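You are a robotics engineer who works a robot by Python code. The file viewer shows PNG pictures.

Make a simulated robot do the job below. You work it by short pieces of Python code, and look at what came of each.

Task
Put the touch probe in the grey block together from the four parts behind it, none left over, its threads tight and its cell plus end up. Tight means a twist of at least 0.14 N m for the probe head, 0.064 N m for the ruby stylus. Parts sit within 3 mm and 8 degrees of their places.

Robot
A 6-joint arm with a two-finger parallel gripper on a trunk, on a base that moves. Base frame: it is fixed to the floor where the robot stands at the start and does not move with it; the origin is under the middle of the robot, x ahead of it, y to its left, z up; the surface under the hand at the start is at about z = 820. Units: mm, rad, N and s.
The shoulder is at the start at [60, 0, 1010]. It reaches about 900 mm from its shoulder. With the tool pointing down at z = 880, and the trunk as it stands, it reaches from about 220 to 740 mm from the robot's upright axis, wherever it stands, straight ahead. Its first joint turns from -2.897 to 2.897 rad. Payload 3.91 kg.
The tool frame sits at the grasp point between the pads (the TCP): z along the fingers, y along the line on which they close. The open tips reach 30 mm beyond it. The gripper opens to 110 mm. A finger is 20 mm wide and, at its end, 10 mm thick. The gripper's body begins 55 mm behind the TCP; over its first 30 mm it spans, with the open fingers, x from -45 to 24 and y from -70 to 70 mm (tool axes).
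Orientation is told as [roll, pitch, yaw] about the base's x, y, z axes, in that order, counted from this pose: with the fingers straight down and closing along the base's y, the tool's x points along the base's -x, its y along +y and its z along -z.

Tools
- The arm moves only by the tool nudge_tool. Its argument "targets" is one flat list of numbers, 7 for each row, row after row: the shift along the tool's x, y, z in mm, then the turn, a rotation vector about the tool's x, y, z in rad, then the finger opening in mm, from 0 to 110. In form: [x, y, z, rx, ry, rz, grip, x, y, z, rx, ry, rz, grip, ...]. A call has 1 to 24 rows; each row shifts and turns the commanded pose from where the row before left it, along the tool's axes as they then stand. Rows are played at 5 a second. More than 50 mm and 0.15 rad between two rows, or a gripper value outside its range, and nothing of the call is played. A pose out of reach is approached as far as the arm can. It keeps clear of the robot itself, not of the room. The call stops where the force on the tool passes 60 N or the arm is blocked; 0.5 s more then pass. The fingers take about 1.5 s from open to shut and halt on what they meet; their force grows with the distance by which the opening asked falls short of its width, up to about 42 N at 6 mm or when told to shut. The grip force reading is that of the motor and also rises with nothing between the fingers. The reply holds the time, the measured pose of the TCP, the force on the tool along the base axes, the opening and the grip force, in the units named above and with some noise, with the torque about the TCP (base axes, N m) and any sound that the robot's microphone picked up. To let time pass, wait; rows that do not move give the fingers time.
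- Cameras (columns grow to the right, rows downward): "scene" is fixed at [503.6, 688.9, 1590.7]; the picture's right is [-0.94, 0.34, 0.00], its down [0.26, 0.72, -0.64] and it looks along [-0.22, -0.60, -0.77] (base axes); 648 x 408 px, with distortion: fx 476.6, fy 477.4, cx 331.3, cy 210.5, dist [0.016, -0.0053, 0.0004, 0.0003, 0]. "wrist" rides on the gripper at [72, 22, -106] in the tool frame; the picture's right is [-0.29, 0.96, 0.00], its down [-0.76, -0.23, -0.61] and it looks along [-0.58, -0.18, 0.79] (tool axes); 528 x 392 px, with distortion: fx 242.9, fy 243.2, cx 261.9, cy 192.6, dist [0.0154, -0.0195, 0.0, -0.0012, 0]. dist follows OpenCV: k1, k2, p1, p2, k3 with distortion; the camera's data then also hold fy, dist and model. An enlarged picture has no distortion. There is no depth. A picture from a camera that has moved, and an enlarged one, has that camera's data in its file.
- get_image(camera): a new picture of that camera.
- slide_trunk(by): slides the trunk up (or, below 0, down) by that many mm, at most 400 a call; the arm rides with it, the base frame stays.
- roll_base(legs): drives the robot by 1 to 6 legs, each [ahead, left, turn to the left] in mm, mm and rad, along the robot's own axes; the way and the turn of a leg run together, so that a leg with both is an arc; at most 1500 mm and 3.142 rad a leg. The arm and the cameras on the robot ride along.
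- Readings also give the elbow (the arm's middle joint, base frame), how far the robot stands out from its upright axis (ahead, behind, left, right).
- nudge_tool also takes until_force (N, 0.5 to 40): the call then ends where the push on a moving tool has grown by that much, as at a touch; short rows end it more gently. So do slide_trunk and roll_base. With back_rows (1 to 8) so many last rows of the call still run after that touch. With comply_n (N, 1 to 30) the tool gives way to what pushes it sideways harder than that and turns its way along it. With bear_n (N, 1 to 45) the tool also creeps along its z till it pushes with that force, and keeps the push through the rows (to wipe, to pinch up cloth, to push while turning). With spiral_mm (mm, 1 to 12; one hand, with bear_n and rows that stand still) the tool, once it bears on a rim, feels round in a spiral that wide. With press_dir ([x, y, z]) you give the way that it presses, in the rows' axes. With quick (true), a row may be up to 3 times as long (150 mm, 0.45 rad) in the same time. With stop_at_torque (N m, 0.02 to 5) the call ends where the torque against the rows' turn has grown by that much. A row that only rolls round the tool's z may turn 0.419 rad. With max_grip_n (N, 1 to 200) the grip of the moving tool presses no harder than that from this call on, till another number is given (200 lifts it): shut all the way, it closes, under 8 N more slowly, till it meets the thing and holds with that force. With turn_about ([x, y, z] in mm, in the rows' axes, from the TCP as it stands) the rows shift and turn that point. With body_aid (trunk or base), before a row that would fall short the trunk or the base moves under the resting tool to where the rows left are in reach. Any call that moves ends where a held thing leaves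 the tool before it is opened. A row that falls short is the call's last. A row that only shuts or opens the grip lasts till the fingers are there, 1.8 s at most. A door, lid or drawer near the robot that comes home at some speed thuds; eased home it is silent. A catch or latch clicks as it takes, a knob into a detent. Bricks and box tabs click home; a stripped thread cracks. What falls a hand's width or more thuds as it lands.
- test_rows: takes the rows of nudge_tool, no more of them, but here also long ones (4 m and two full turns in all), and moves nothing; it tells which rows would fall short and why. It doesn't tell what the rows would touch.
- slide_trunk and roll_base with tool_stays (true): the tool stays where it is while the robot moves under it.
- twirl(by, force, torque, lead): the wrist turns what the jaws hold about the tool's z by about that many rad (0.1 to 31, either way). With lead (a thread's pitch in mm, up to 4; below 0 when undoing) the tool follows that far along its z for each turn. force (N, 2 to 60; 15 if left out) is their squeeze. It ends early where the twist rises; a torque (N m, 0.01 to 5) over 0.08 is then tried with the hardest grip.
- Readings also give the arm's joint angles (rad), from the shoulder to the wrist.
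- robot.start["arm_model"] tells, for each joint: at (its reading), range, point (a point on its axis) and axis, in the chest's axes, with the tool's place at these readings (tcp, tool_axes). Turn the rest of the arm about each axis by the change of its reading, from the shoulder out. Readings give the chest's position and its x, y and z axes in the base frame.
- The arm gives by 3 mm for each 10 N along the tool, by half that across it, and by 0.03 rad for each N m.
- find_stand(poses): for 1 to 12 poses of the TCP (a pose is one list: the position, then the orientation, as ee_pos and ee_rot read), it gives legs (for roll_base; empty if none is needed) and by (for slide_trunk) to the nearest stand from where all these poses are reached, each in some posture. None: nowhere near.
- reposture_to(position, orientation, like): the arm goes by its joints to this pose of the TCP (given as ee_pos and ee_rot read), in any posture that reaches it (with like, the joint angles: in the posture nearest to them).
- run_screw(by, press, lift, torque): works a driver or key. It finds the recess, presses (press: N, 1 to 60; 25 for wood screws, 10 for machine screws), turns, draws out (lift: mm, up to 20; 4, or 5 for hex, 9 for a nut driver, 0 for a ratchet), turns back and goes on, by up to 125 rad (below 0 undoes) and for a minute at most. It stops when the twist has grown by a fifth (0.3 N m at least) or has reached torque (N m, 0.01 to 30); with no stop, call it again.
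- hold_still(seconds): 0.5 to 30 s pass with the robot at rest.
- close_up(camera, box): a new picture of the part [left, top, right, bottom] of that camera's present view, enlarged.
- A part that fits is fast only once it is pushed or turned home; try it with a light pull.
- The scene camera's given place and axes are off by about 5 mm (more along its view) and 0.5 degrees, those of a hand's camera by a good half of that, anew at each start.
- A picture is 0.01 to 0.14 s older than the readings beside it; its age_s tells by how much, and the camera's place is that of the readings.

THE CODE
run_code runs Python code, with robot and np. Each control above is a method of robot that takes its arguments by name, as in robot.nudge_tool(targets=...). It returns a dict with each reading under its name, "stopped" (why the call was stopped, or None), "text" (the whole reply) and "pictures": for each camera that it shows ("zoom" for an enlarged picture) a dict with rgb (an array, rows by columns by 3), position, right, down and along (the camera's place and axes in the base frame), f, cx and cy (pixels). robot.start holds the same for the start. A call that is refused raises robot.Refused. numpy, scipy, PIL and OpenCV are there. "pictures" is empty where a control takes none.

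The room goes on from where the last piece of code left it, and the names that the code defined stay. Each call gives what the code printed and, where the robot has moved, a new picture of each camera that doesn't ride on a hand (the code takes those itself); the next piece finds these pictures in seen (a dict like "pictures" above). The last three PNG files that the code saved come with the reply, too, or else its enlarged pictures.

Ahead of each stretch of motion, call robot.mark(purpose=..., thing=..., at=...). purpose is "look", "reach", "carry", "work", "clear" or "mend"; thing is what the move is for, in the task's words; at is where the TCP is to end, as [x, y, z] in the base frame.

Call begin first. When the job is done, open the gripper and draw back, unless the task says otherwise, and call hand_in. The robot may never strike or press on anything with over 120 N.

Request:
begin()

```text
The code runs in /workdir/runs/start0.
t: 0.0
ee_pos: [350.6, 186.8, 1205.2]
ee_rot: [0.0, -0.001, -0.001]
force: [0.7, 0.5, -0.2]
ft_torque: [-0.03, -0.01, -0.02]
width: 110.2
finger_force: 0.0
joint angles: [-0.567, 0.11, 0.0, 1.267, 0.0, 1.765, 0.567]
elbow: [69.1, 5.3, 1374.4]
trunk travel left (down, up): [-450.0, 140.0]
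robot x, y, heading: [1.0, -2.9, 0.001]
stands out: [405.0, 296.0, 296.0, 296.0]
chest position: [-1.1, 1.3, 1009.5]
chest axes: [[1.0, 0.0, -0.0002], [0.0, 1.0, -0.0008], [0.0002, 0.0008, 1.0]]
at 0 s; pictures: scene
```

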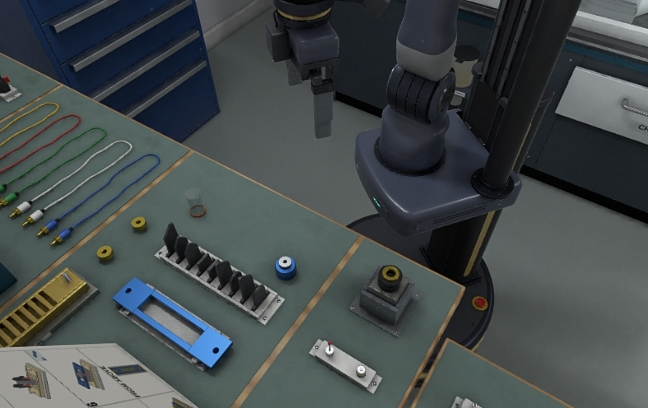

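```python
from PIL import Image
import json
print({k:v for k,v in robot.start.items() if k not in ('pictures',)})
def save(p,name,scale=1):
    im=Image.fromarray(p['rgb'])
    if scale!=1: im=im.resize((int(im.width*scale),int(im.height*scale)),Image.LANCZOS)
    im.save(name)
r=robot.get_image(camera='wrist'); print(r['text'])
save(r['pictures']['wrist'],'w.png',2)
r=robot.close_up(camera='scene',box=[290,250,450,408]); print(r['text'])
save(r['pictures']['zoom'],'z.png')
print({k:v for k,v in r['pictures']['zoom'].items() if k!='rgb'},r['pictures']['zoom']['rgb'].shape)
```

```text
{'stopped': None, 'text': 't: 0.0\nee_pos: [350.6, 186.8, 1205.2]\nee_rot: [0.0, -0.001, -0.001]\nforce: [0.7, 0.5, -0.2]\nft_torque: [-0.03, -0.01, -0.02]\nwidth: 110.2\nfinger_force: 0.0\njoint angles: [-0.567, 0.11, 0.0, 1.267, 0.0, 1.765, 0.567]\nelbow: [69.1, 5.3, 1374.4]\ntrunk travel left (down, up): [-450.0, 140.0]\nrobot x, y, heading: [1.0, -2.9, 0.001]\nstands out: [405.0, 296.0, 296.0, 296.0]\nchest position: [-1.1, 1.3, 1009.5]\nchest axes: [[1.0, 0.0, -0.0002], [0.0, 1.0, -0.0008], [0.0002, 0.0008, 1.0]]', 't': 0.0, 'ee_pos': [350.6, 186.8, 1205.2], 'ee_rot': [0.0, -0.001, -0.001], 'force': [0.7, 0.5, -0.2], 'ft_torque': [-0.03, -0.01, -0.02], 'width': 110.2, 'finger_force': 0.0, 'joint angles': [-0.567, 0.11, 0.0, 1.267, 0.0, 1.765, 0.567], 'elbow': [69.1, 5.3, 1374.4], 'trunk travel left (down, up)': [-450.0, 140.0], 'robot x, y, heading': [1.0, -2.9, 0.001], 'stands out': [405.0, 296.0, 296.0, 296.0], 'chest position': [-1.1, 1.3, 1009.5], 'chest axes': [[1.0, 0.0, -0.0002], [0.0, 1.0, -0.0008], [0.0002, 0.0008, 1.0]], 'arm_model': {'at': [-0.56636, 0.10978, 0.0, 1.26798, 0.0, 1.764, 0.56653], 'range': [[-2.86234, 2.86234], [-1.46608, 2.05949], [0.0, 0.0], [0.03491, 2.6529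], [-2.86234, 2.86234], [-2.00713, 2.00713], [-3.00197, 3.00197]], 'point': [[59.8, -0.6, -165.5], [59.8, -0.8, 0.2], [69.9, 5.6, 108.7], [68.2, 4.3, 365.3], [162.1, 64.1, 356.5], [351.3, 184.4, 400.5], [351.3, 184.4, 330.5]], 'axis': [[0.0002, 0.0008, -1.0], [-0.5366, 0.8438, 0.0005], [0.0, 0.0, 0.0], [-0.5366, 0.8438, 0.0005], [0.8281, 0.5265, 0.1925], [-0.5366, 0.8438, 0.0005], [0.0002, 0.0007, -1.0]], 'slides': [False, False, False, False, False, False, False], 'tcp': [351.4, 184.5, 195.5], 'tool_axes': [[-1.0, 0.0001, -0.0002], [0.0001, 1.0, 0.0007], [0.0002, 0.0007, -1.0]]}}
taken
2.61 times; it has an f, cx and cy of its own
{'position': array([ 503.6,  688.9, 1590.7]), 'right': array([-0.9398,  0.3417,  0.    ]), 'down': array([ 0.2626,  0.7223, -0.6398]), 'along': array([-0.2186, -0.6013, -0.7686]), 'f': 1245.3, 'cx': 222.9, 'cy': -103.1, 'age_s': 0.017} (411, 648, 3)
at 0 s; pictures: w.png, z.png
```

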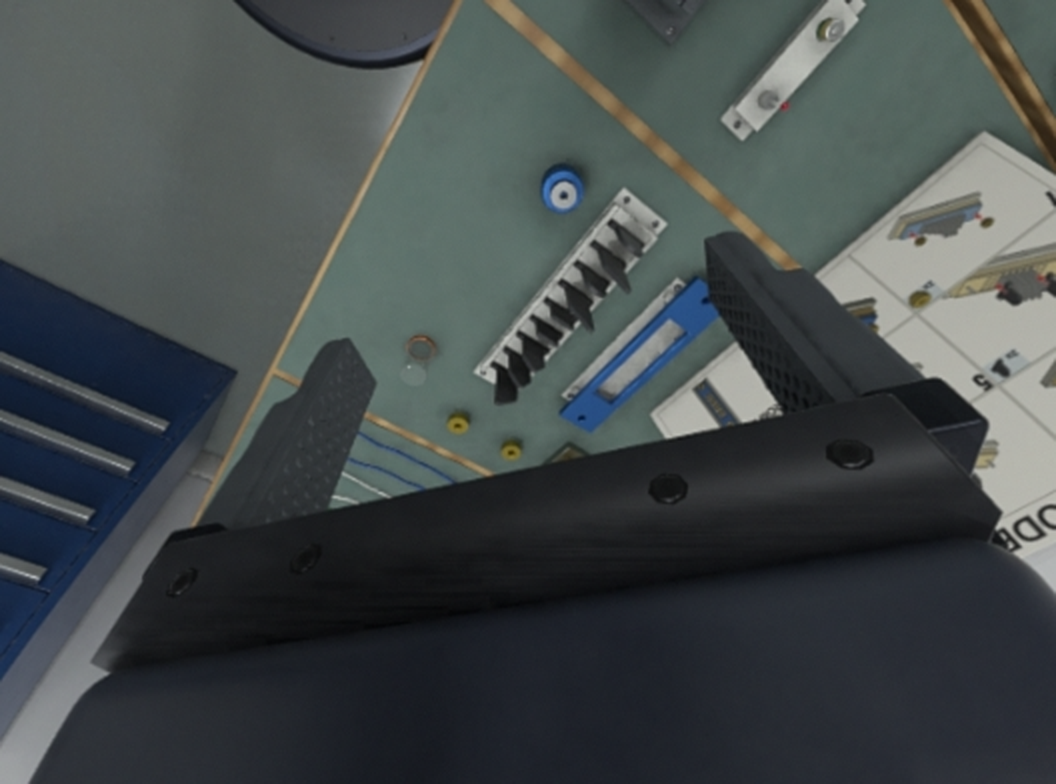

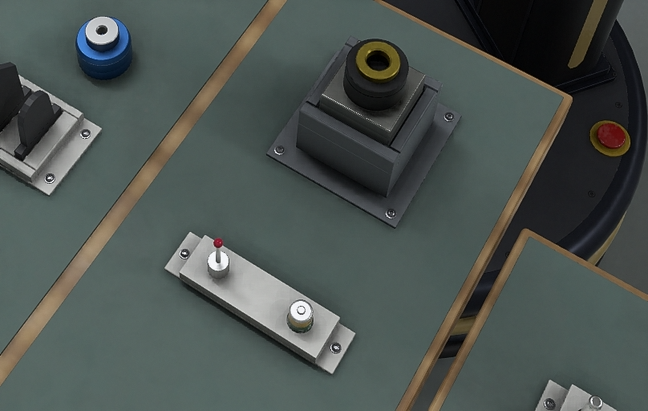

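```python
def zoom(cam,box,name):
    r=robot.close_up(camera=cam,box=box); p=r['pictures']['zoom']; save(p,name,1.6); return p
z1=zoom('scene',[340,250,440,340],'z1.png')
z2=zoom('scene',[300,325,390,400],'z2.png')
z3=zoom('scene',[160,170,320,300],'z3.png')
```

```text
at 0 s; pictures: z1.png, z2.png, z3.png
```

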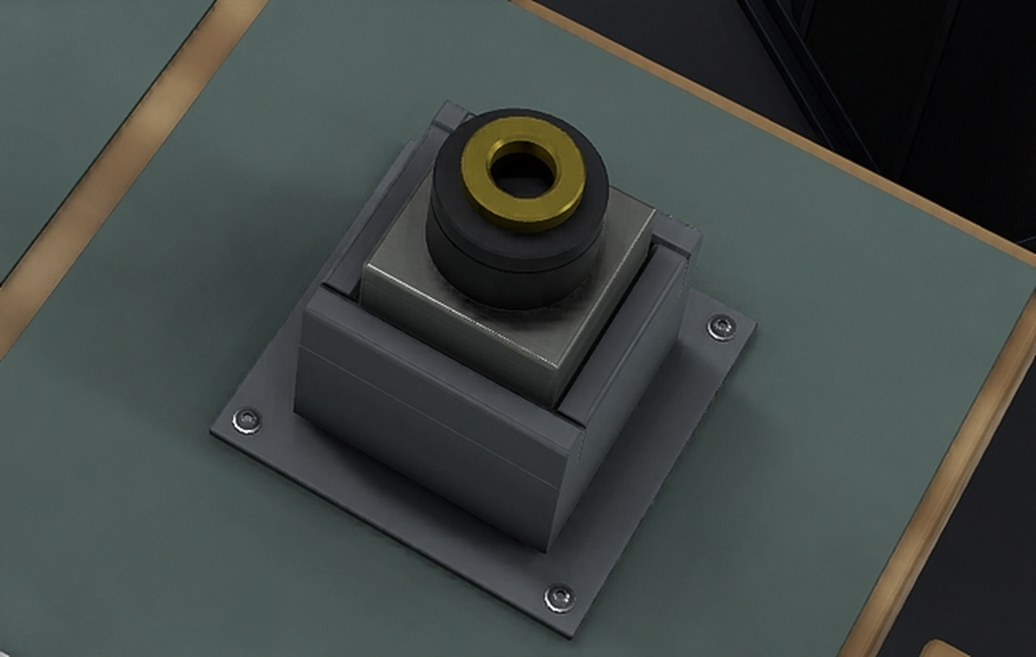

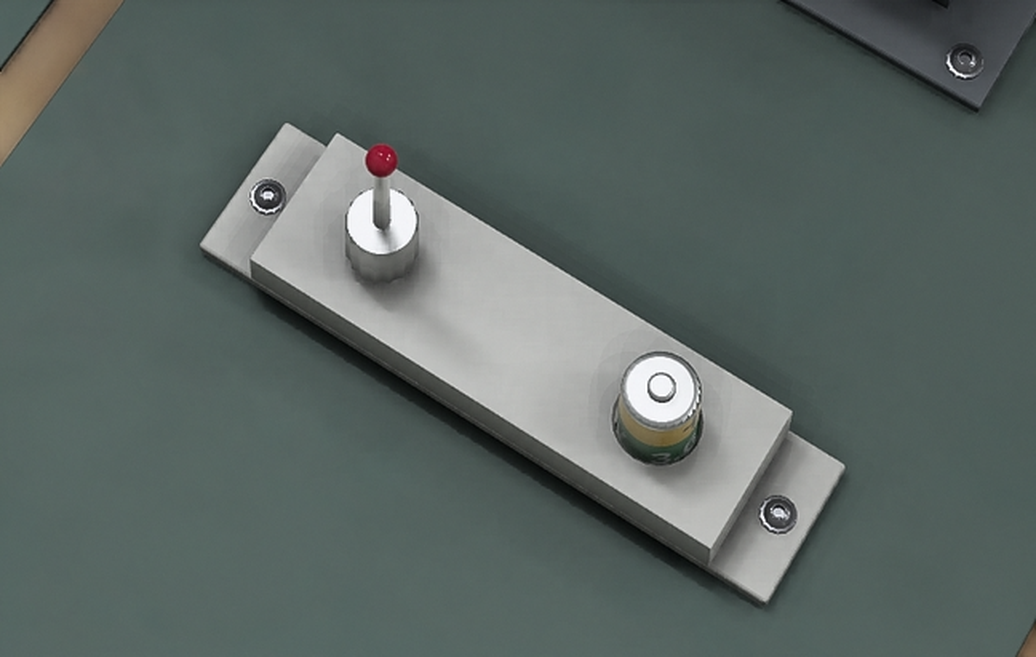

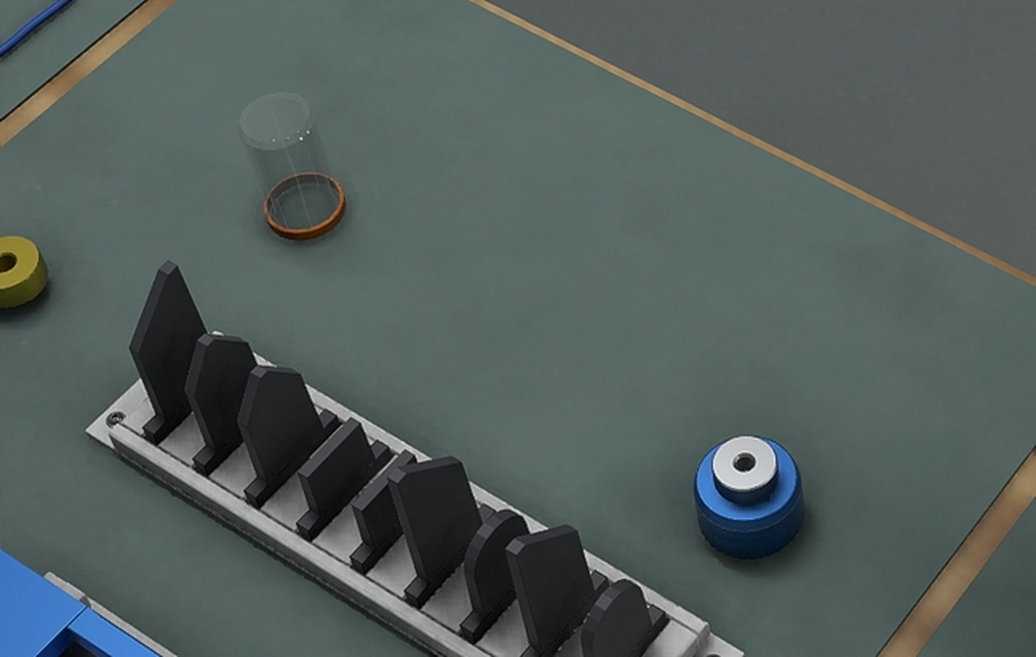

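```python
import cv2
def ray(p,u,v):
    if 'dist' in p and p.get('dist') is not None:
        K=np.array([[p['f'],0,p['cx']],[0,p.get('fy',p['f']),p['cy']],[0,0,1]])
        x,y=cv2.undistortPoints(np.array([[[u,v]]],float),K,np.array(p['dist'],float))[0,0]
    else:
        x,y=(u-p['cx'])/p['f'],(v-p['cy'])/p['f']
    d=np.array(p['along'])+x*np.array(p['right'])+y*np.array(p['down'])
    return np.array(p['position'],float),d/np.linalg.norm(d)
def onz(p,u,v,z):
    o,d=ray(p,u,v); return o+d*(z-o[2])/d[2]
def proj(p,X):
    X=np.atleast_2d(X)-np.array(p['position'])
    c=np.stack([X@np.array(p['right']),X@np.array(p['down']),X@np.array(p['along'])],1)
    if p.get('dist') is not None:
        K=np.array([[p['f'],0,p['cx']],[0,p.get('fy',p['f']),p['cy']],[0,0,1]])
        return cv2.projectPoints(c,np.zeros(3),np.zeros(3),K,np.array(p['dist'],float))[0][:,0]
    return np.stack([p['cx']+p['f']*c[:,0]/c[:,2],p['cy']+p['f']*c[:,1]/c[:,2]],1)
np.set_printoptions(precision=2,suppress=True)
w0=robot.get_image(camera='wrist')['pictures']['wrist']
s0=robot.get_image(camera='scene')['pictures']['scene']
print({k:v for k,v in w0.items() if k!='rgb'})
print({k:v for k,v in s0.items() if k!='rgb'})
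for n,p,u,v in [('pl1',z1,210,433),('pl2',z1,571,637),('pl3',z1,757,322),('rack1',z2,201,247),('rack2',z2,287,124),('rack3',z2,845,467),('rack4',z2,766,602),('cap',z3,305,208),('head',z3,750,515)]:
    print(n,onz(p,u/1.6,v/1.6,822))
zoom('scene',[0,330,220,408],'z1.png')
zoom('scene',[420,330,560,408],'z2.png')
zoom('wrist',[260,0,460,130],'z3.png')
```

```text
{'position': array([ 279.4,  208. , 1311.1]), 'right': array([ 0.29,  0.96, -0.  ]), 'down': array([ 0.76, -0.23,  0.61]), 'along': array([ 0.58, -0.18, -0.8 ]), 'f': 242.9, 'cx': 261.9, 'cy': 192.6, 'fy': 243.2, 'dist': array([ 0.02, -0.02,  0.  , -0.  ,  0.  ]), 'model': 'radial', 'age_s': 0.048}
{'position': array([ 503.6,  688.9, 1590.7]), 'right': array([-0.94,  0.34,  0.  ]), 'down': array([ 0.26,  0.72, -0.64]), 'along': array([-0.22, -0.6 , -0.77]), 'f': 476.6, 'cx': 331.3, 'cy': 210.5, 'fy': 477.4, 'dist': array([ 0.02, -0.01,  0.  ,  0.  ,  0.  ]), 'model': 'radial', 'age_s': 0.017}
pl1 [335.61 313.42 822.  ]
pl2 [275.24 391.93 822.  ]
pl3 [195.86 331.44 822.  ]
rack1 [426.47 366.9  822.  ]
rack2 [402.95 348.94 822.  ]
rack3 [328.26 447.54 822.  ]
rack4 [351.6  465.15 822.  ]
cap [548.11  -6.14 822.  ]
head [417.52 200.21 822.  ]
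at 0 s; pictures: z1.png, z2.png, z3.png
```

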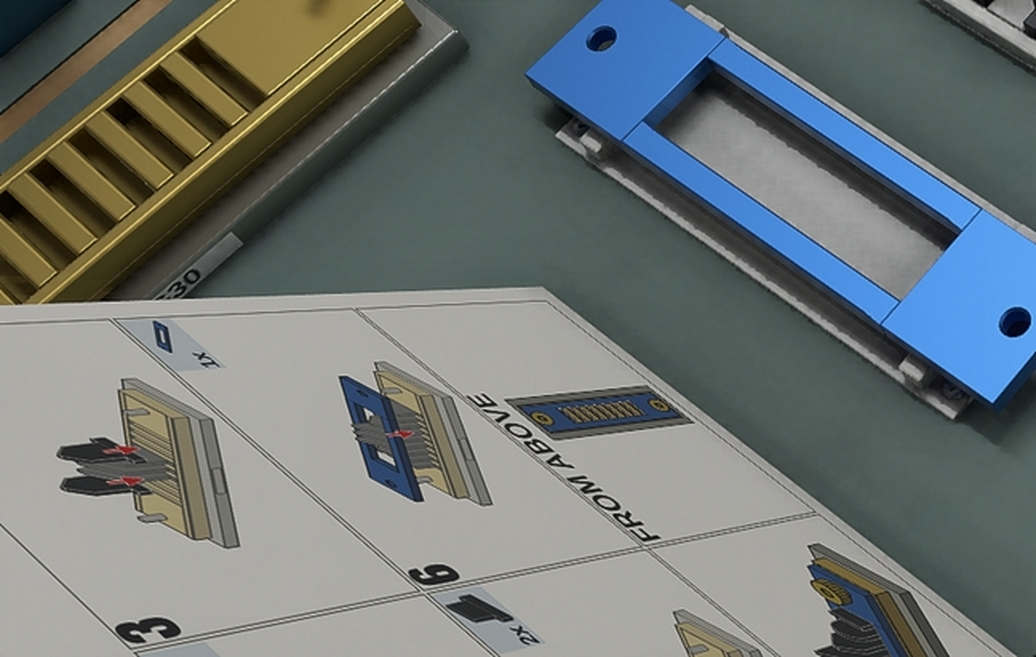

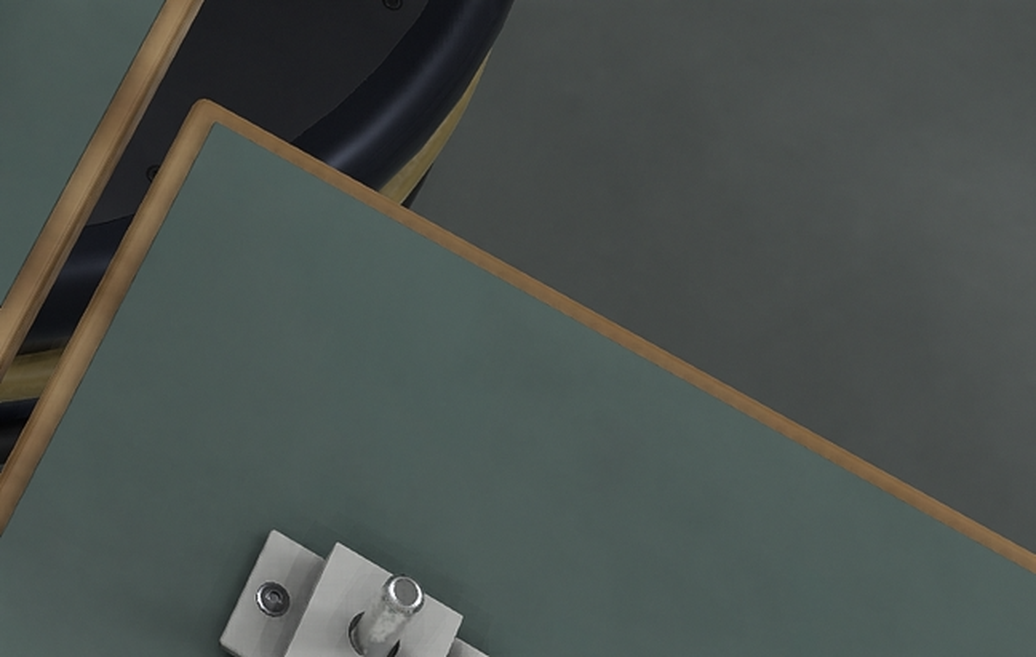

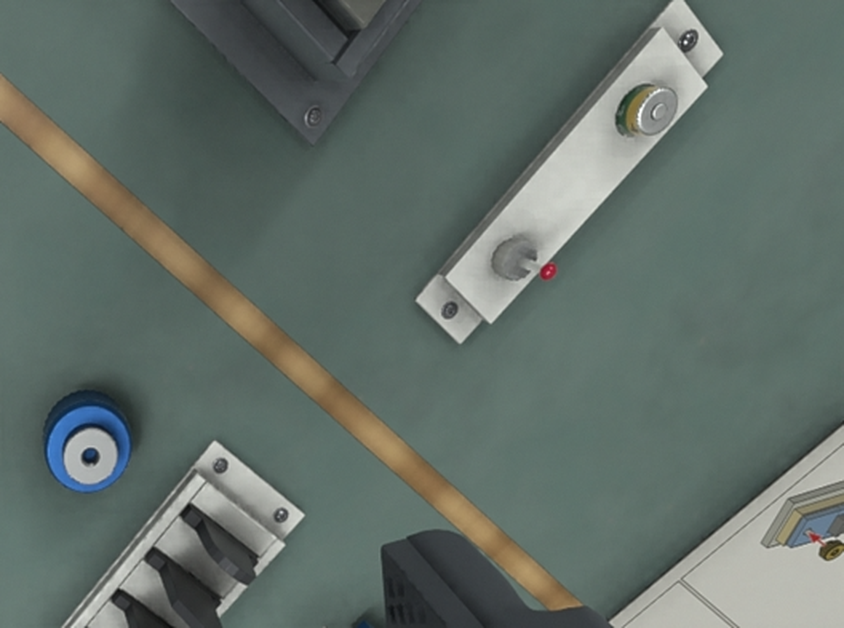

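```python
def zc(cam,X,half,name,sc=1.6):
    p=robot.get_image(camera=cam)['pictures'][cam]
    u,v=proj(p,X)[0]
    H,W=p['rgb'].shape[:2]
    hw=half; hh=half*H/W
    box=[max(0,u-hw),max(0,v-hh),min(W,u+hw),min(H,v+hh)]
    r=robot.close_up(camera=cam,box=[int(round(b)) for b in box]); q=r['pictures']['zoom']; save(q,name,sc); return q
sb=zc('scene',[266,322,890],45,'z1.png',2)
sh=zc('scene',[417,200,835],40,'z2.png',2)
sc_=zc('scene',[548,-6,845],40,'z3.png',2)
for q in (sb,sh,sc_): print(q['f'],q['cx'],q['cy'],q['rgb'].shape)
```

```text
3436.1 -91.7 -305.2 (411, 648, 3)
3862.1 691.0 -259.9 (411, 648, 3)
3874.0 1422.5 258.1 (411, 648, 3)
at 0 s; pictures: z1.png, z2.png, z3.png
```

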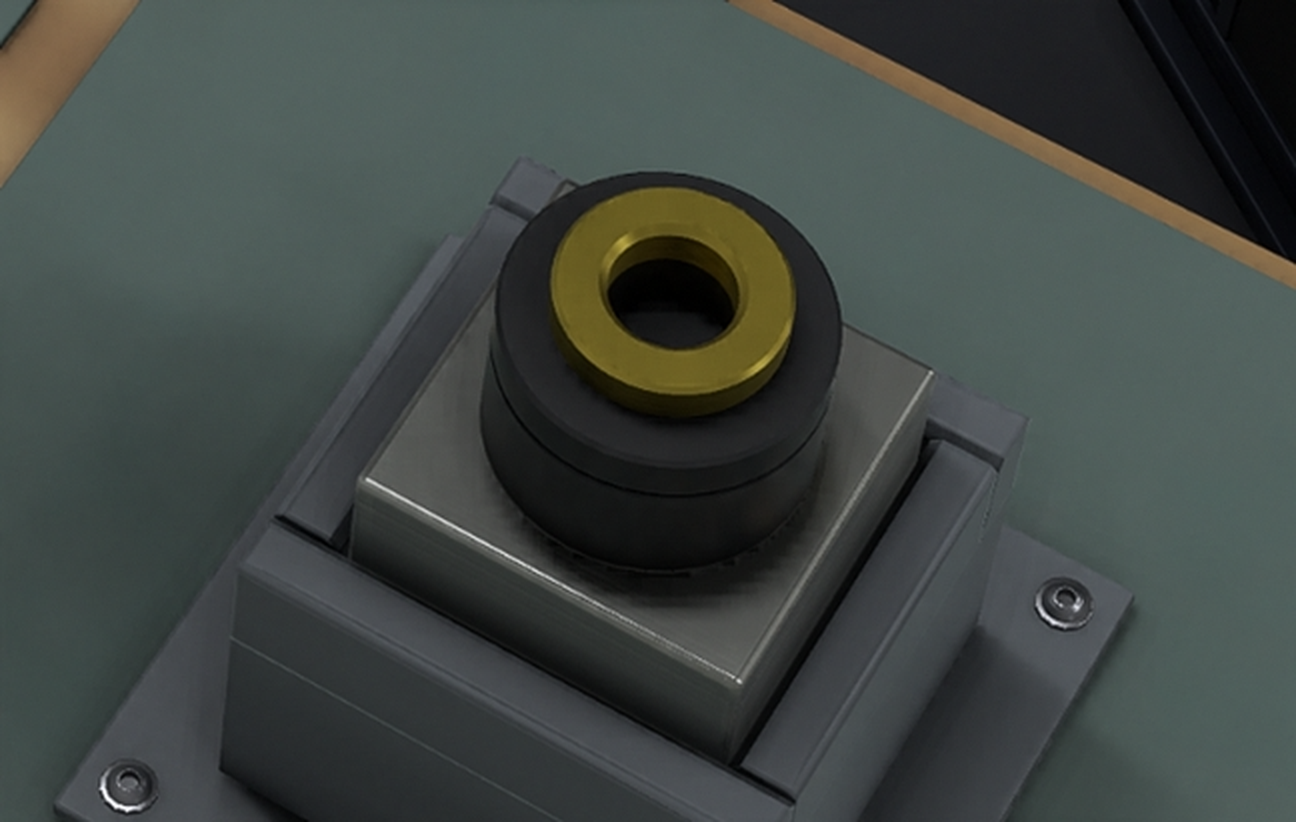

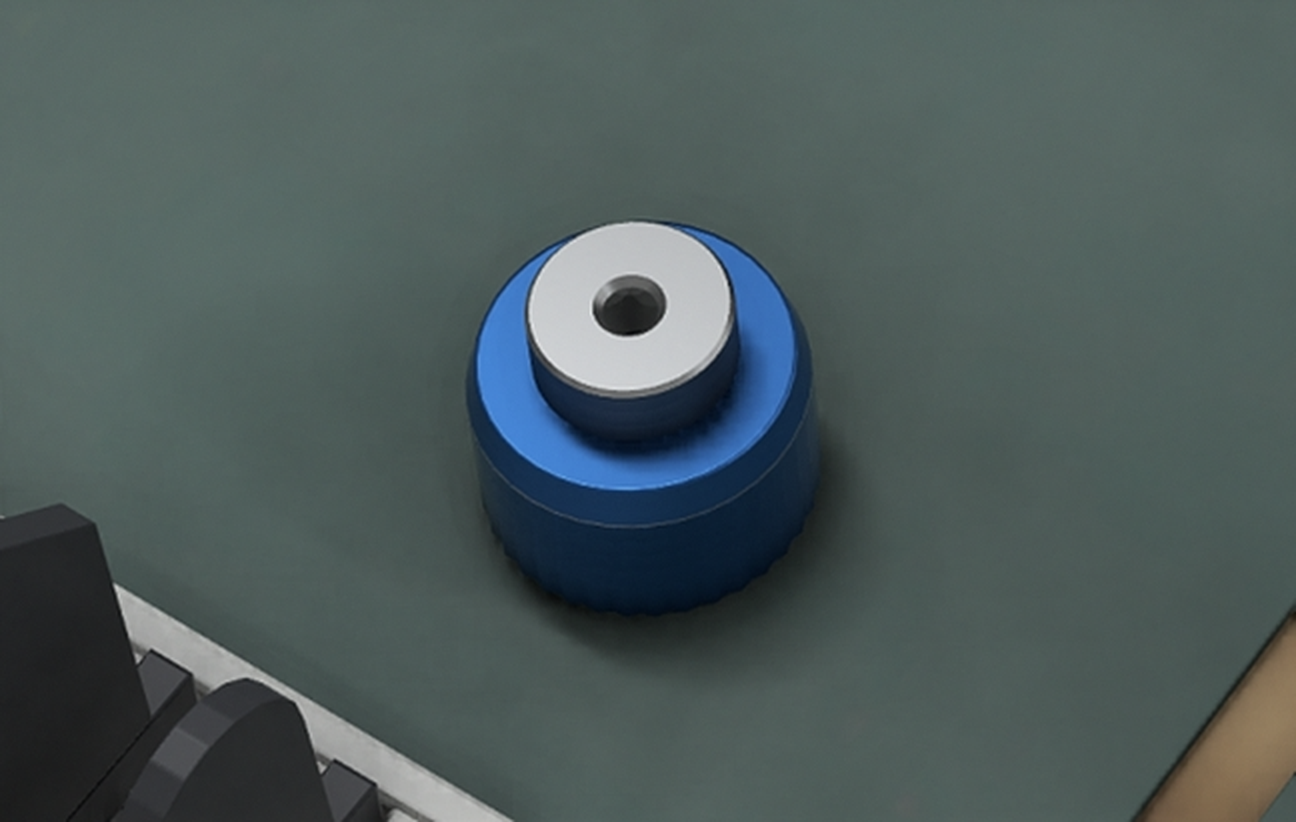

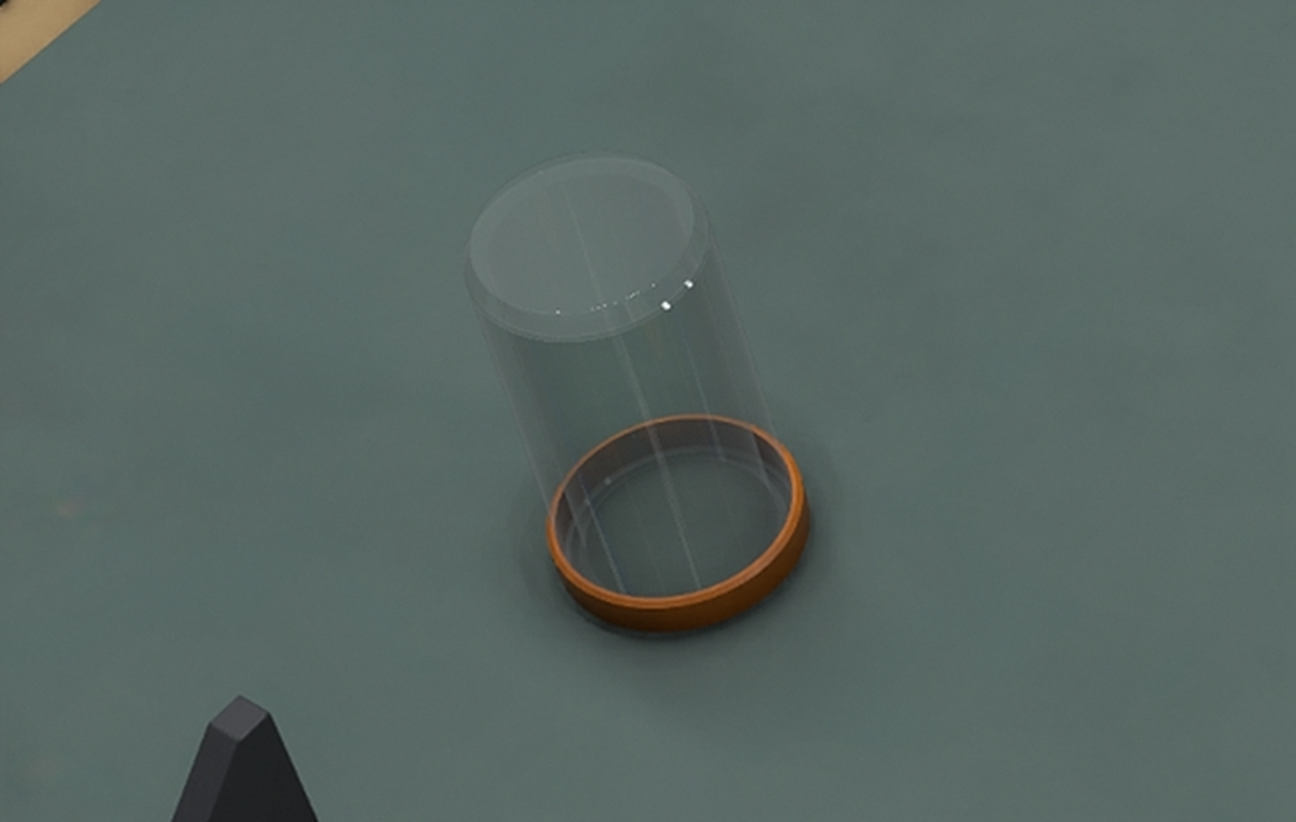

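```python
wh=zc('wrist',[417,200,835],35,'z1.png',2)
wc=zc('wrist',[548,-6,845],35,'z2.png',2)
wr=zc('wrist',[377,407,845],55,'z3.png',2)
for q in (wh,wc,wr): print(q['f'],q['cx'],q['cy'],q['rgb'].shape,q['position'],q['along'])
```

```text
1832.5 134.9 922.8 (393, 528, 3) [ 279.4  208.  1311.1] [ 0.58 -0.18 -0.8 ]
1839.4 678.6 291.4 (393, 528, 3) [ 279.4  208.  1311.1] [ 0.58 -0.18 -0.8 ]
1134.0 -373.7 922.7 (393, 528, 3) [ 279.4  208.  1311.1] [ 0.58 -0.18 -0.8 ]
at 0 s; pictures: z1.png, z2.png, z3.png
```

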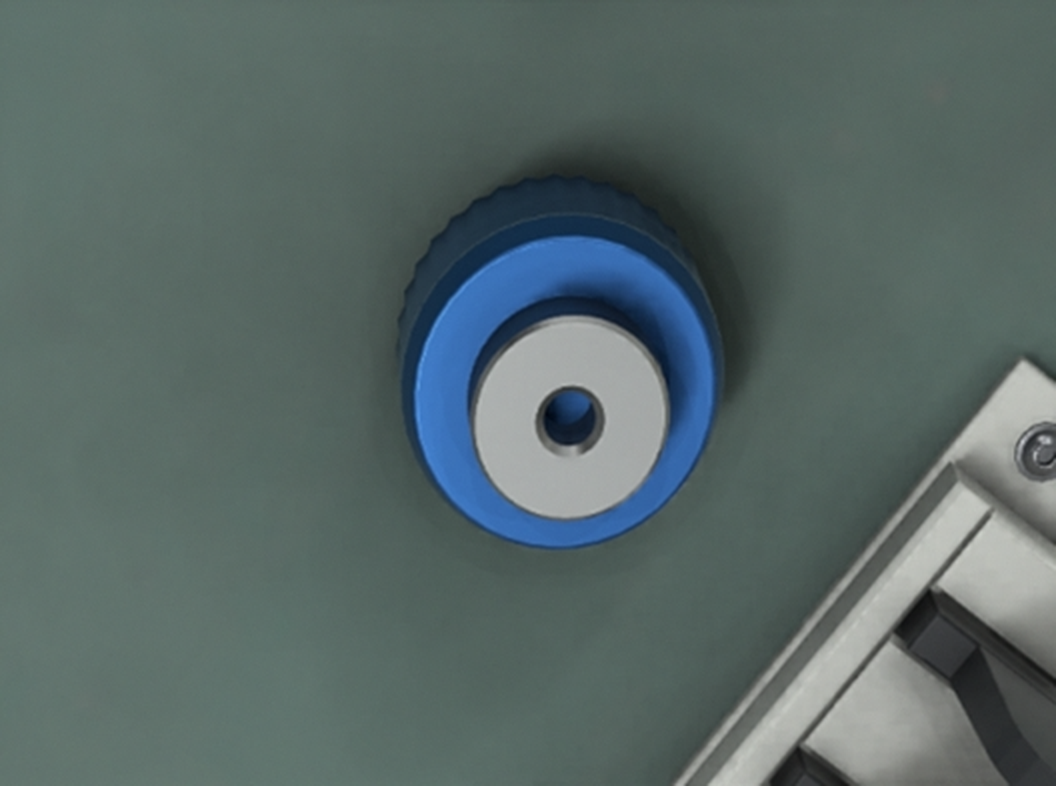

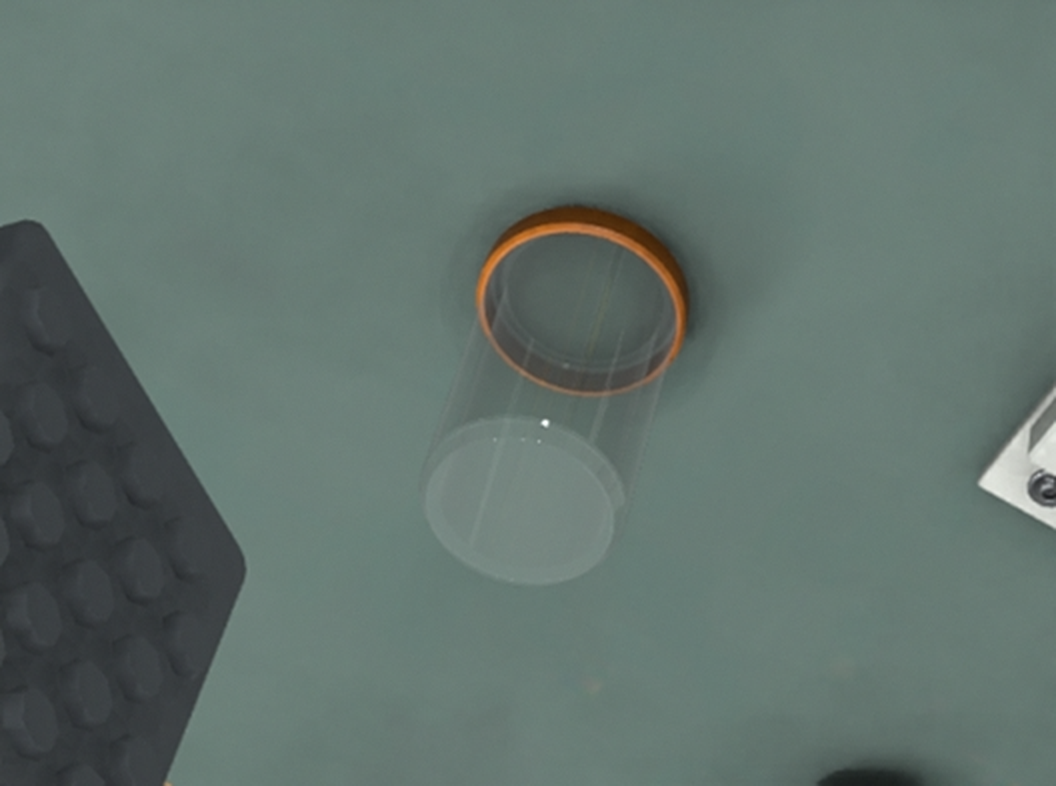

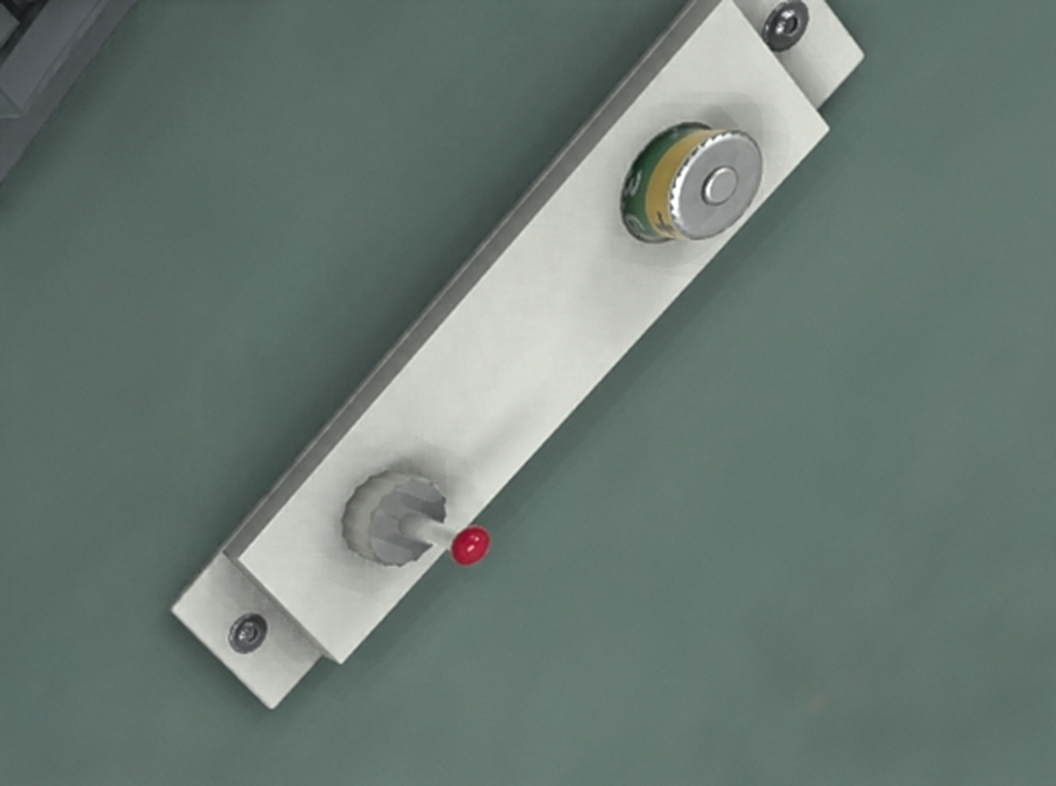

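```python
sr=zc('scene',[377,407,840],45,'z1.png',2)
print(sr['f'],sr['cx'],sr['cy'])
```

```text
3436.1 225.6 -875.5
at 0 s; pictures: z1.png
```

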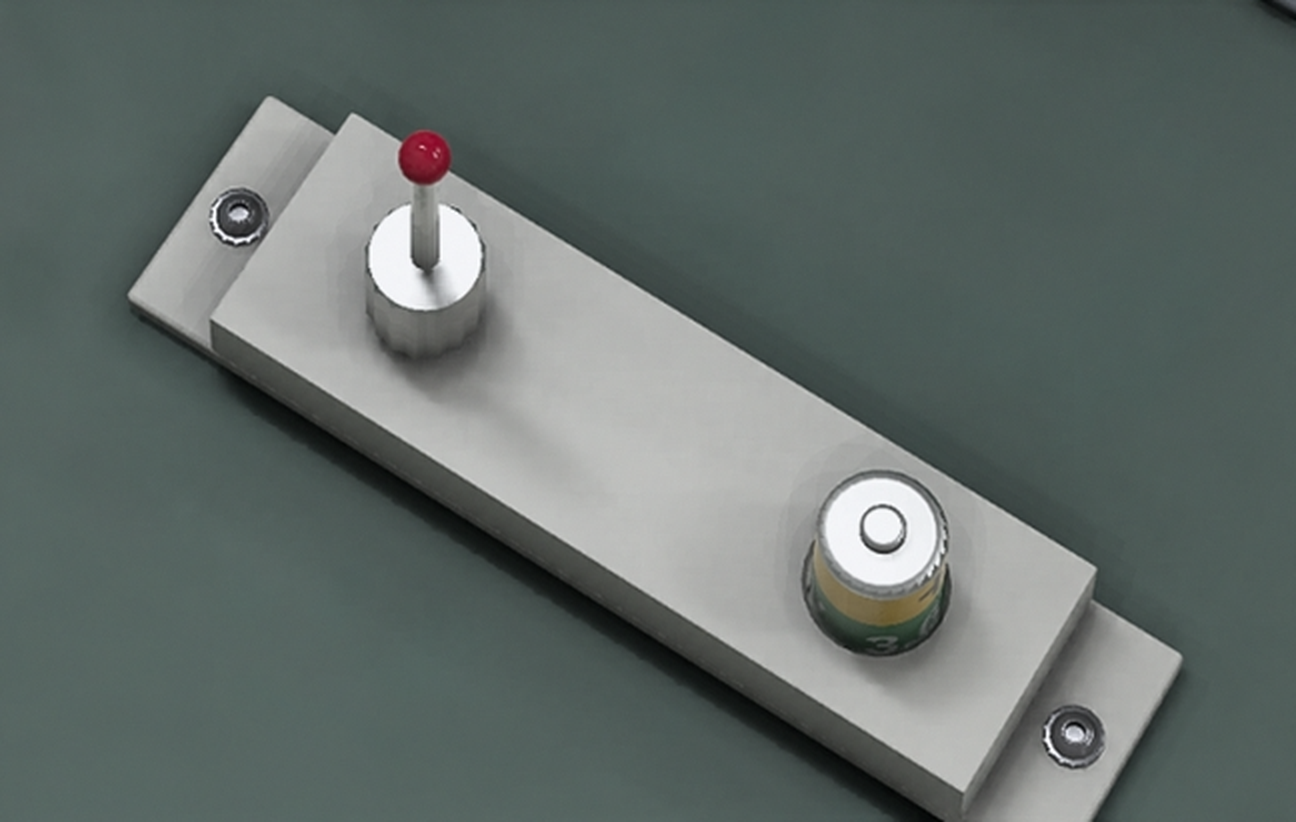

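```python
def tri(obs):
    A=np.zeros((3,3));b=np.zeros(3);L=[]
    for p,u,v in obs:
        o,d=ray(p,u,v);M=np.eye(3)-np.outer(d,d);A+=M;b+=M@o;L.append((M,o))
    X=np.linalg.solve(A,b)
    return X,[round(float(np.linalg.norm(M@(X-o))),2) for M,o in L]
def h(p,u,v,s=2): return (p,(u+.5)/s-.5,(v+.5)/s-.5)
pts={'headtop':[h(sh,629,305),h(wh,570,420)],
'headshoulder':[h(sh,636,356),h(wh,564,392)],
'captop':[h(sc_,582,235),h(wc,519,510)],
'capring':[h(sc_,676,510),h(wc,582,310)],
'ruby':[h(sr,425,156),h(wr,470,546)],
'collar':[h(sr,426,256),h(wr,408,523)],
'cellnub':[h(sr,883,525),h(wr,722,185)],
'rackA':[h(sr,352,114),h(wr,240,559)],
'rackB':[h(sr,211,319),h(wr,341,663)],
'rackC':[h(sr,964,792),h(wr,829,127)],
'plateA':[h(sr,270,97),h(wr,172,609)],
'plateB':[h(sr,129,296),h(wr,272,709)],
'plateC':[h(sr,1182,657),None],
'screw':[h(sr,238,212),h(wr,248,633)],
}
for k,o in pts.items():
    if None in o: continue
    print(k,*tri(o))
```

```text
headtop [415.77 203.07 859.62] [1.81, 1.81]
headshoulder [415.63 203.02 848.99] [1.94, 1.94]
captop [546.82  -1.8  880.84] [1.73, 1.73]
capring [546.49  -1.24 828.67] [1.8, 1.8]
ruby [394.93 385.7  875.94] [1.48, 1.48]
collar [394.91 385.84 849.76] [1.52, 1.52]
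cellnub [358.78 433.21 853.18] [1.53, 1.53]
rackA [395.22 361.36 836.81] [1.58, 1.58]
rackB [418.6  379.08 836.3 ] [1.53, 1.53]
rackC [358.48 457.91 836.35] [1.53, 1.53]
plateA [402.32 351.86 827.22] [1.51, 1.51]
plateB [425.67 369.47 827.22] [1.49, 1.49]
screw [410.48 364.87 828.81] [1.73, 1.73]
at 0 s; pictures: none, as the robot has not moved
```

```python
from scipy.spatial.transform import Rotation as Rot, Slerp
R0=np.diag([-1.,1,-1])
def Rof(rpy): return Rot.from_euler('xyz',rpy).as_matrix()@R0
def rpyof(R): return Rot.from_matrix(R@R0).as_euler('xyz')
CMD={'p':np.array([350.6,186.8,1205.2]),'R':Rof([0,0,0]),'g':110.}
LOG=[]
def brief(r):
    LOG.append(r)
    print({k:r.get(k) for k in ('t','stopped','ee_pos','ee_rot','force','ft_torque','width','finger_force')})
    known=('t:','ee_pos','ee_rot','force:','ft_torque','width','finger_force','elbow','trunk travel','robot x','stands out','chest')
    for l in r['text'].split('\n'):
        if not l.startswith(known): print('  ',l)
def rows_from(poses):
    p,R=CMD['p'].copy(),CMD['R'].copy(); out=[]
    for q,Q,g in poses:
        out+=list(R.T@(q-p))+list(Rot.from_matrix(R.T@Q).as_rotvec())+[float(g)]
        p,R=q,Q
    return [float(x) for x in out]
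def path(way,yaw=None,g=None,step=40,rstep=0.13,rad=35,n=None,rpy=None,gspan=(0,1)):
    # rounded polyline with eased speed
    P=[CMD['p']]+[np.array(w,float) for w in way]
    pts=[P[0]]
    for i in range(1,len(P)-1):
        a,b,c=P[i-1],P[i],P[i+1]
        r=min(rad,np.linalg.norm(a-b)*(0.999 if i==1 else .5)*.6 if i==1 else np.linalg.norm(a-b)/2,np.linalg.norm(c-b)/2)
        A=b+(a-b)/np.linalg.norm(a-b)*r; C=b+(c-b)/np.linalg.norm(c-b)*r
        for t in np.linspace(0,1,12): pts.append((1-t)**2*A+2*t*(1-t)*b+t*t*C)
    pts.append(P[-1]); pts=np.array(pts)
    s=np.r_[0,np.cumsum(np.linalg.norm(np.diff(pts,axis=0),axis=1))]
    R1=CMD['R'] if (yaw is None and rpy is None) else Rof(rpy if rpy is not None else [0,0,yaw])
    rv=Rot.from_matrix(R1@CMD['R'].T).as_rotvec(); ang=np.linalg.norm(rv)
    g1=CMD['g'] if g is None else g
    if n is None: n=max(1,int(np.ceil(max(s[-1]/step,ang/rstep)*1.3)))
    def ease(t):
        a=0.23; v=1/(1-a)
        return v*t*t/(2*a) if t<a else (1-v*(1-t)**2/(2*a) if t>1-a else v*(t-a/2))
    out=[]
    for i in range(1,n+1):
        t=ease(i/n)
        q=np.array([np.interp(t*s[-1],s,pts[:,k]) for k in range(3)]) if s[-1]>0 else P[-1]
        tg=np.clip((i/n-gspan[0])/(gspan[1]-gspan[0]),0,1)
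        out.append((q,Rot.from_rotvec(rv*t).as_matrix()@CMD['R'],CMD['g']+(g1-CMD['g'])*tg))
    return out
def play(poses,**kw):
    r=robot.nudge_tool(targets=rows_from(poses),**kw)
    CMD['p'],CMD['R'],CMD['g']=poses[-1][0].copy(),poses[-1][1].copy(),poses[-1][2]
    brief(r); print('   cmd',CMD['p'],'err',np.array(r['ee_pos'])-CMD['p'])
    return r
def sync(r): CMD['p']=np.array(r['ee_pos'],float); CMD['R']=Rof(r['ee_rot'])
ps=path([[358.8,433,945]],yaw=0.65,g=40,step=45)
print(len(ps)); print(robot.test_rows(targets=rows_from(ps))['text'])
for i in range(5):
    p=robot.get_image(camera='wrist'); print(p['pictures']['wrist']['position'].tolist(),p['pictures']['wrist']['along'].tolist(),p['pictures']['wrist']['right'].tolist(),list(p.keys()))
zoom('scene',[250,0,400,150],'z1.png')
zoom('wrist',[100,140,230,260],'z2.png')
zoom('wrist',[330,100,480,220],'z3.png')
```

```text
11
every row is in reach
[279.4, 208.0, 1311.1] [0.5801, -0.1771, -0.7951] [0.2908, 0.9567, -0.0009] ['stopped', 'text', 'taken', 'pictures']
[279.4, 208.0, 1311.1] [0.5801, -0.1771, -0.7951] [0.2908, 0.9567, -0.0009] ['stopped', 'text', 'taken', 'pictures']
[279.4, 208.0, 1311.1] [0.5801, -0.1771, -0.7951] [0.2908, 0.9567, -0.0009] ['stopped', 'text', 'taken', 'pictures']
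[279.4, 208.0, 1311.1] [0.5801, -0.1771, -0.7951] [0.2908, 0.9567, -0.0009] ['stopped', 'text', 'taken', 'pictures']
[279.4, 208.0, 1311.1] [0.5801, -0.1771, -0.7951] [0.2908, 0.9567, -0.0009] ['stopped', 'text', 'taken', 'pictures']
at 0 s; pictures: scene, z1.png, z2.png, z3.png
```

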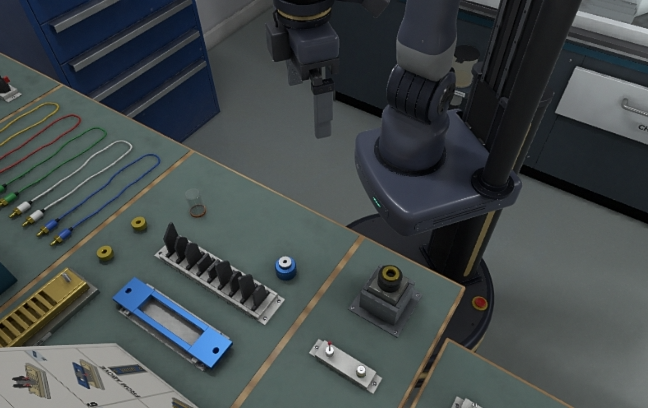

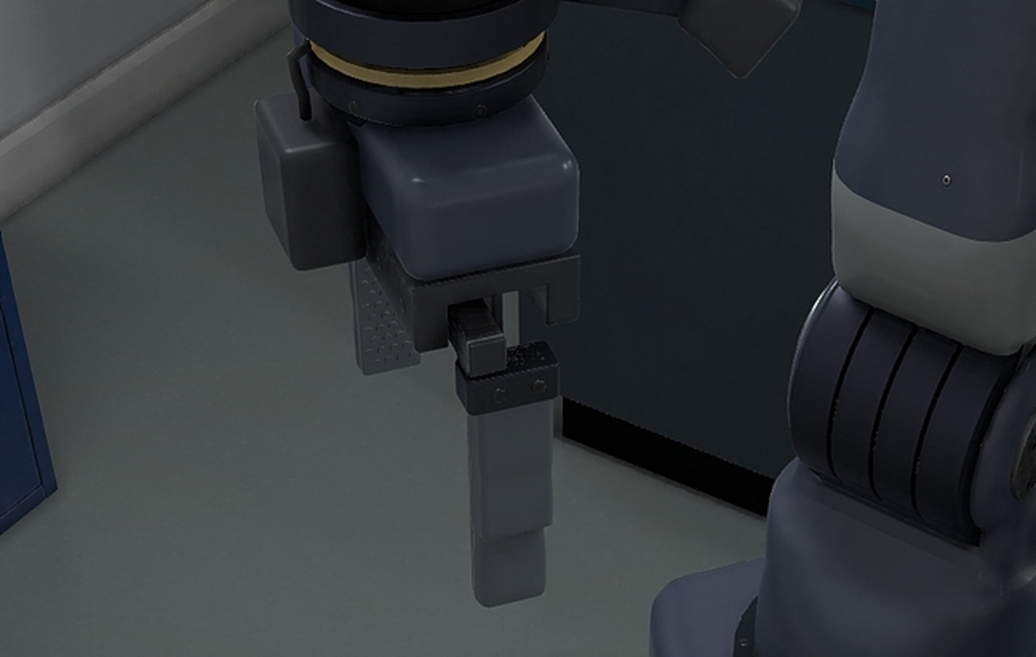

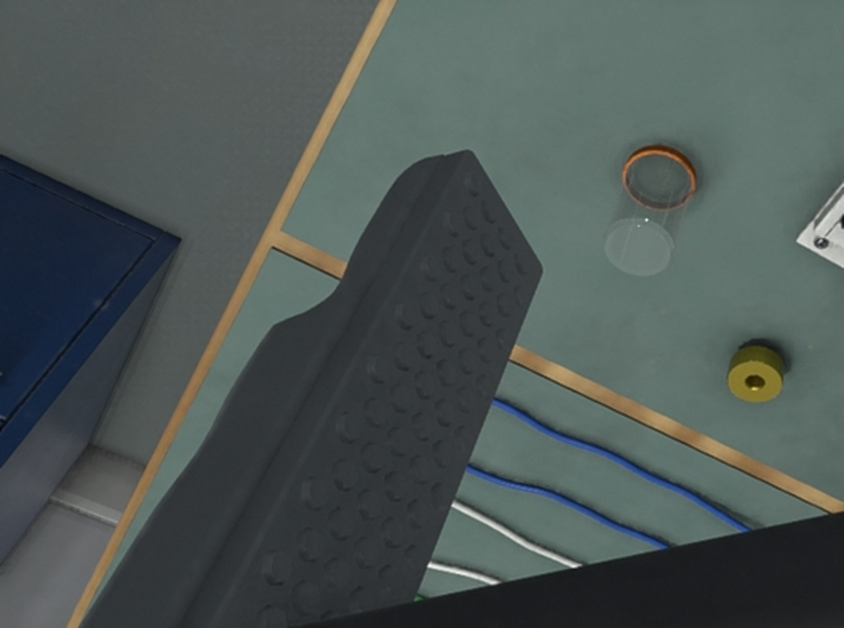

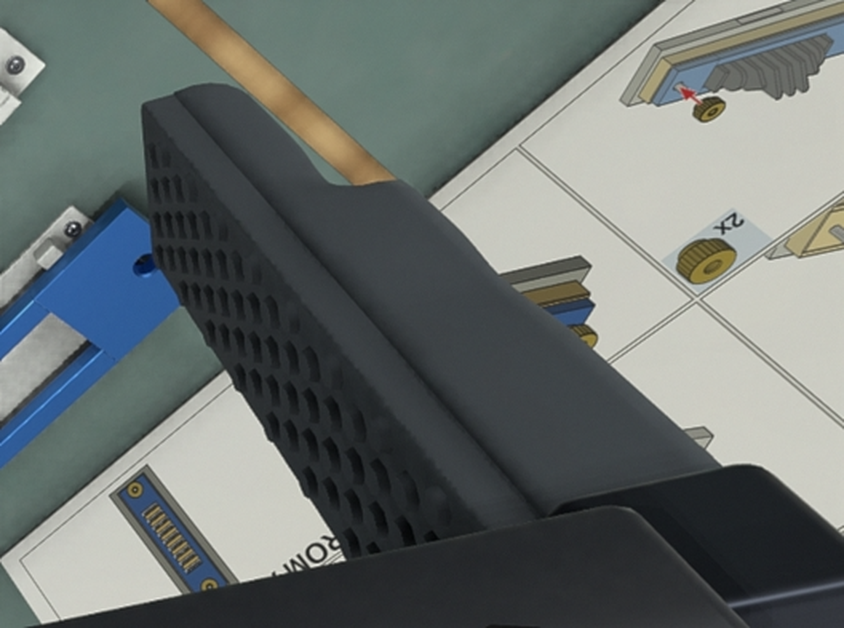

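```python
from PIL import ImageDraw
P0=np.array([350.6,186.8,1205.2]);Rr0=Rof([0,-0.001,-0.001])
print('cam in tool',Rr0.T@(w0['position']-P0),[ (Rr0.T@w0[k]).tolist() for k in('right','down','along')])
def overlay(q,Xs,name,sc=2,col=(255,0,0)):
    im=Image.fromarray(q['rgb']).resize((q['rgb'].shape[1]*sc,q['rgb'].shape[0]*sc),Image.LANCZOS); d=ImageDraw.Draw(im)
    for u,v in proj(q,Xs):
        u=(u+.5)*sc-.5;v=(v+.5)*sc-.5; d.ellipse([u-1.5,v-1.5,u+1.5,v+1.5],fill=col)
    im.save(name)
for sgn,nm in((-1,'z1.png'),(1,'z2.png')):
    Xs=np.array([P0+Rr0@np.array([x,sgn*55.1,30]) for x in (-10,0,10)])
    q=zc('wrist',Xs[1],33,nm,2); overlay(q,Xs,nm); print((proj(q,Xs)+.5)*2-.5)
    if sgn<0: fL0=q
    else: fR0=q
```

```text
cam in tool [  71.12   21.13 -105.97] [[-0.2898421098380469, 0.9569903216015734, 0.0011898426564523098], [-0.7618363387453873, -0.229938884776843, -0.6056384666074356], [-0.5794814199146434, -0.17651981154669075, 0.795679879163241]]
[[636.02 581.07]
 [525.93 395.92]
 [407.72 197.11]]
[[551.66 629.4 ]
 [532.22 392.67]
 [511.14 136.01]]
at 0 s; pictures: z1.png, z2.png
```

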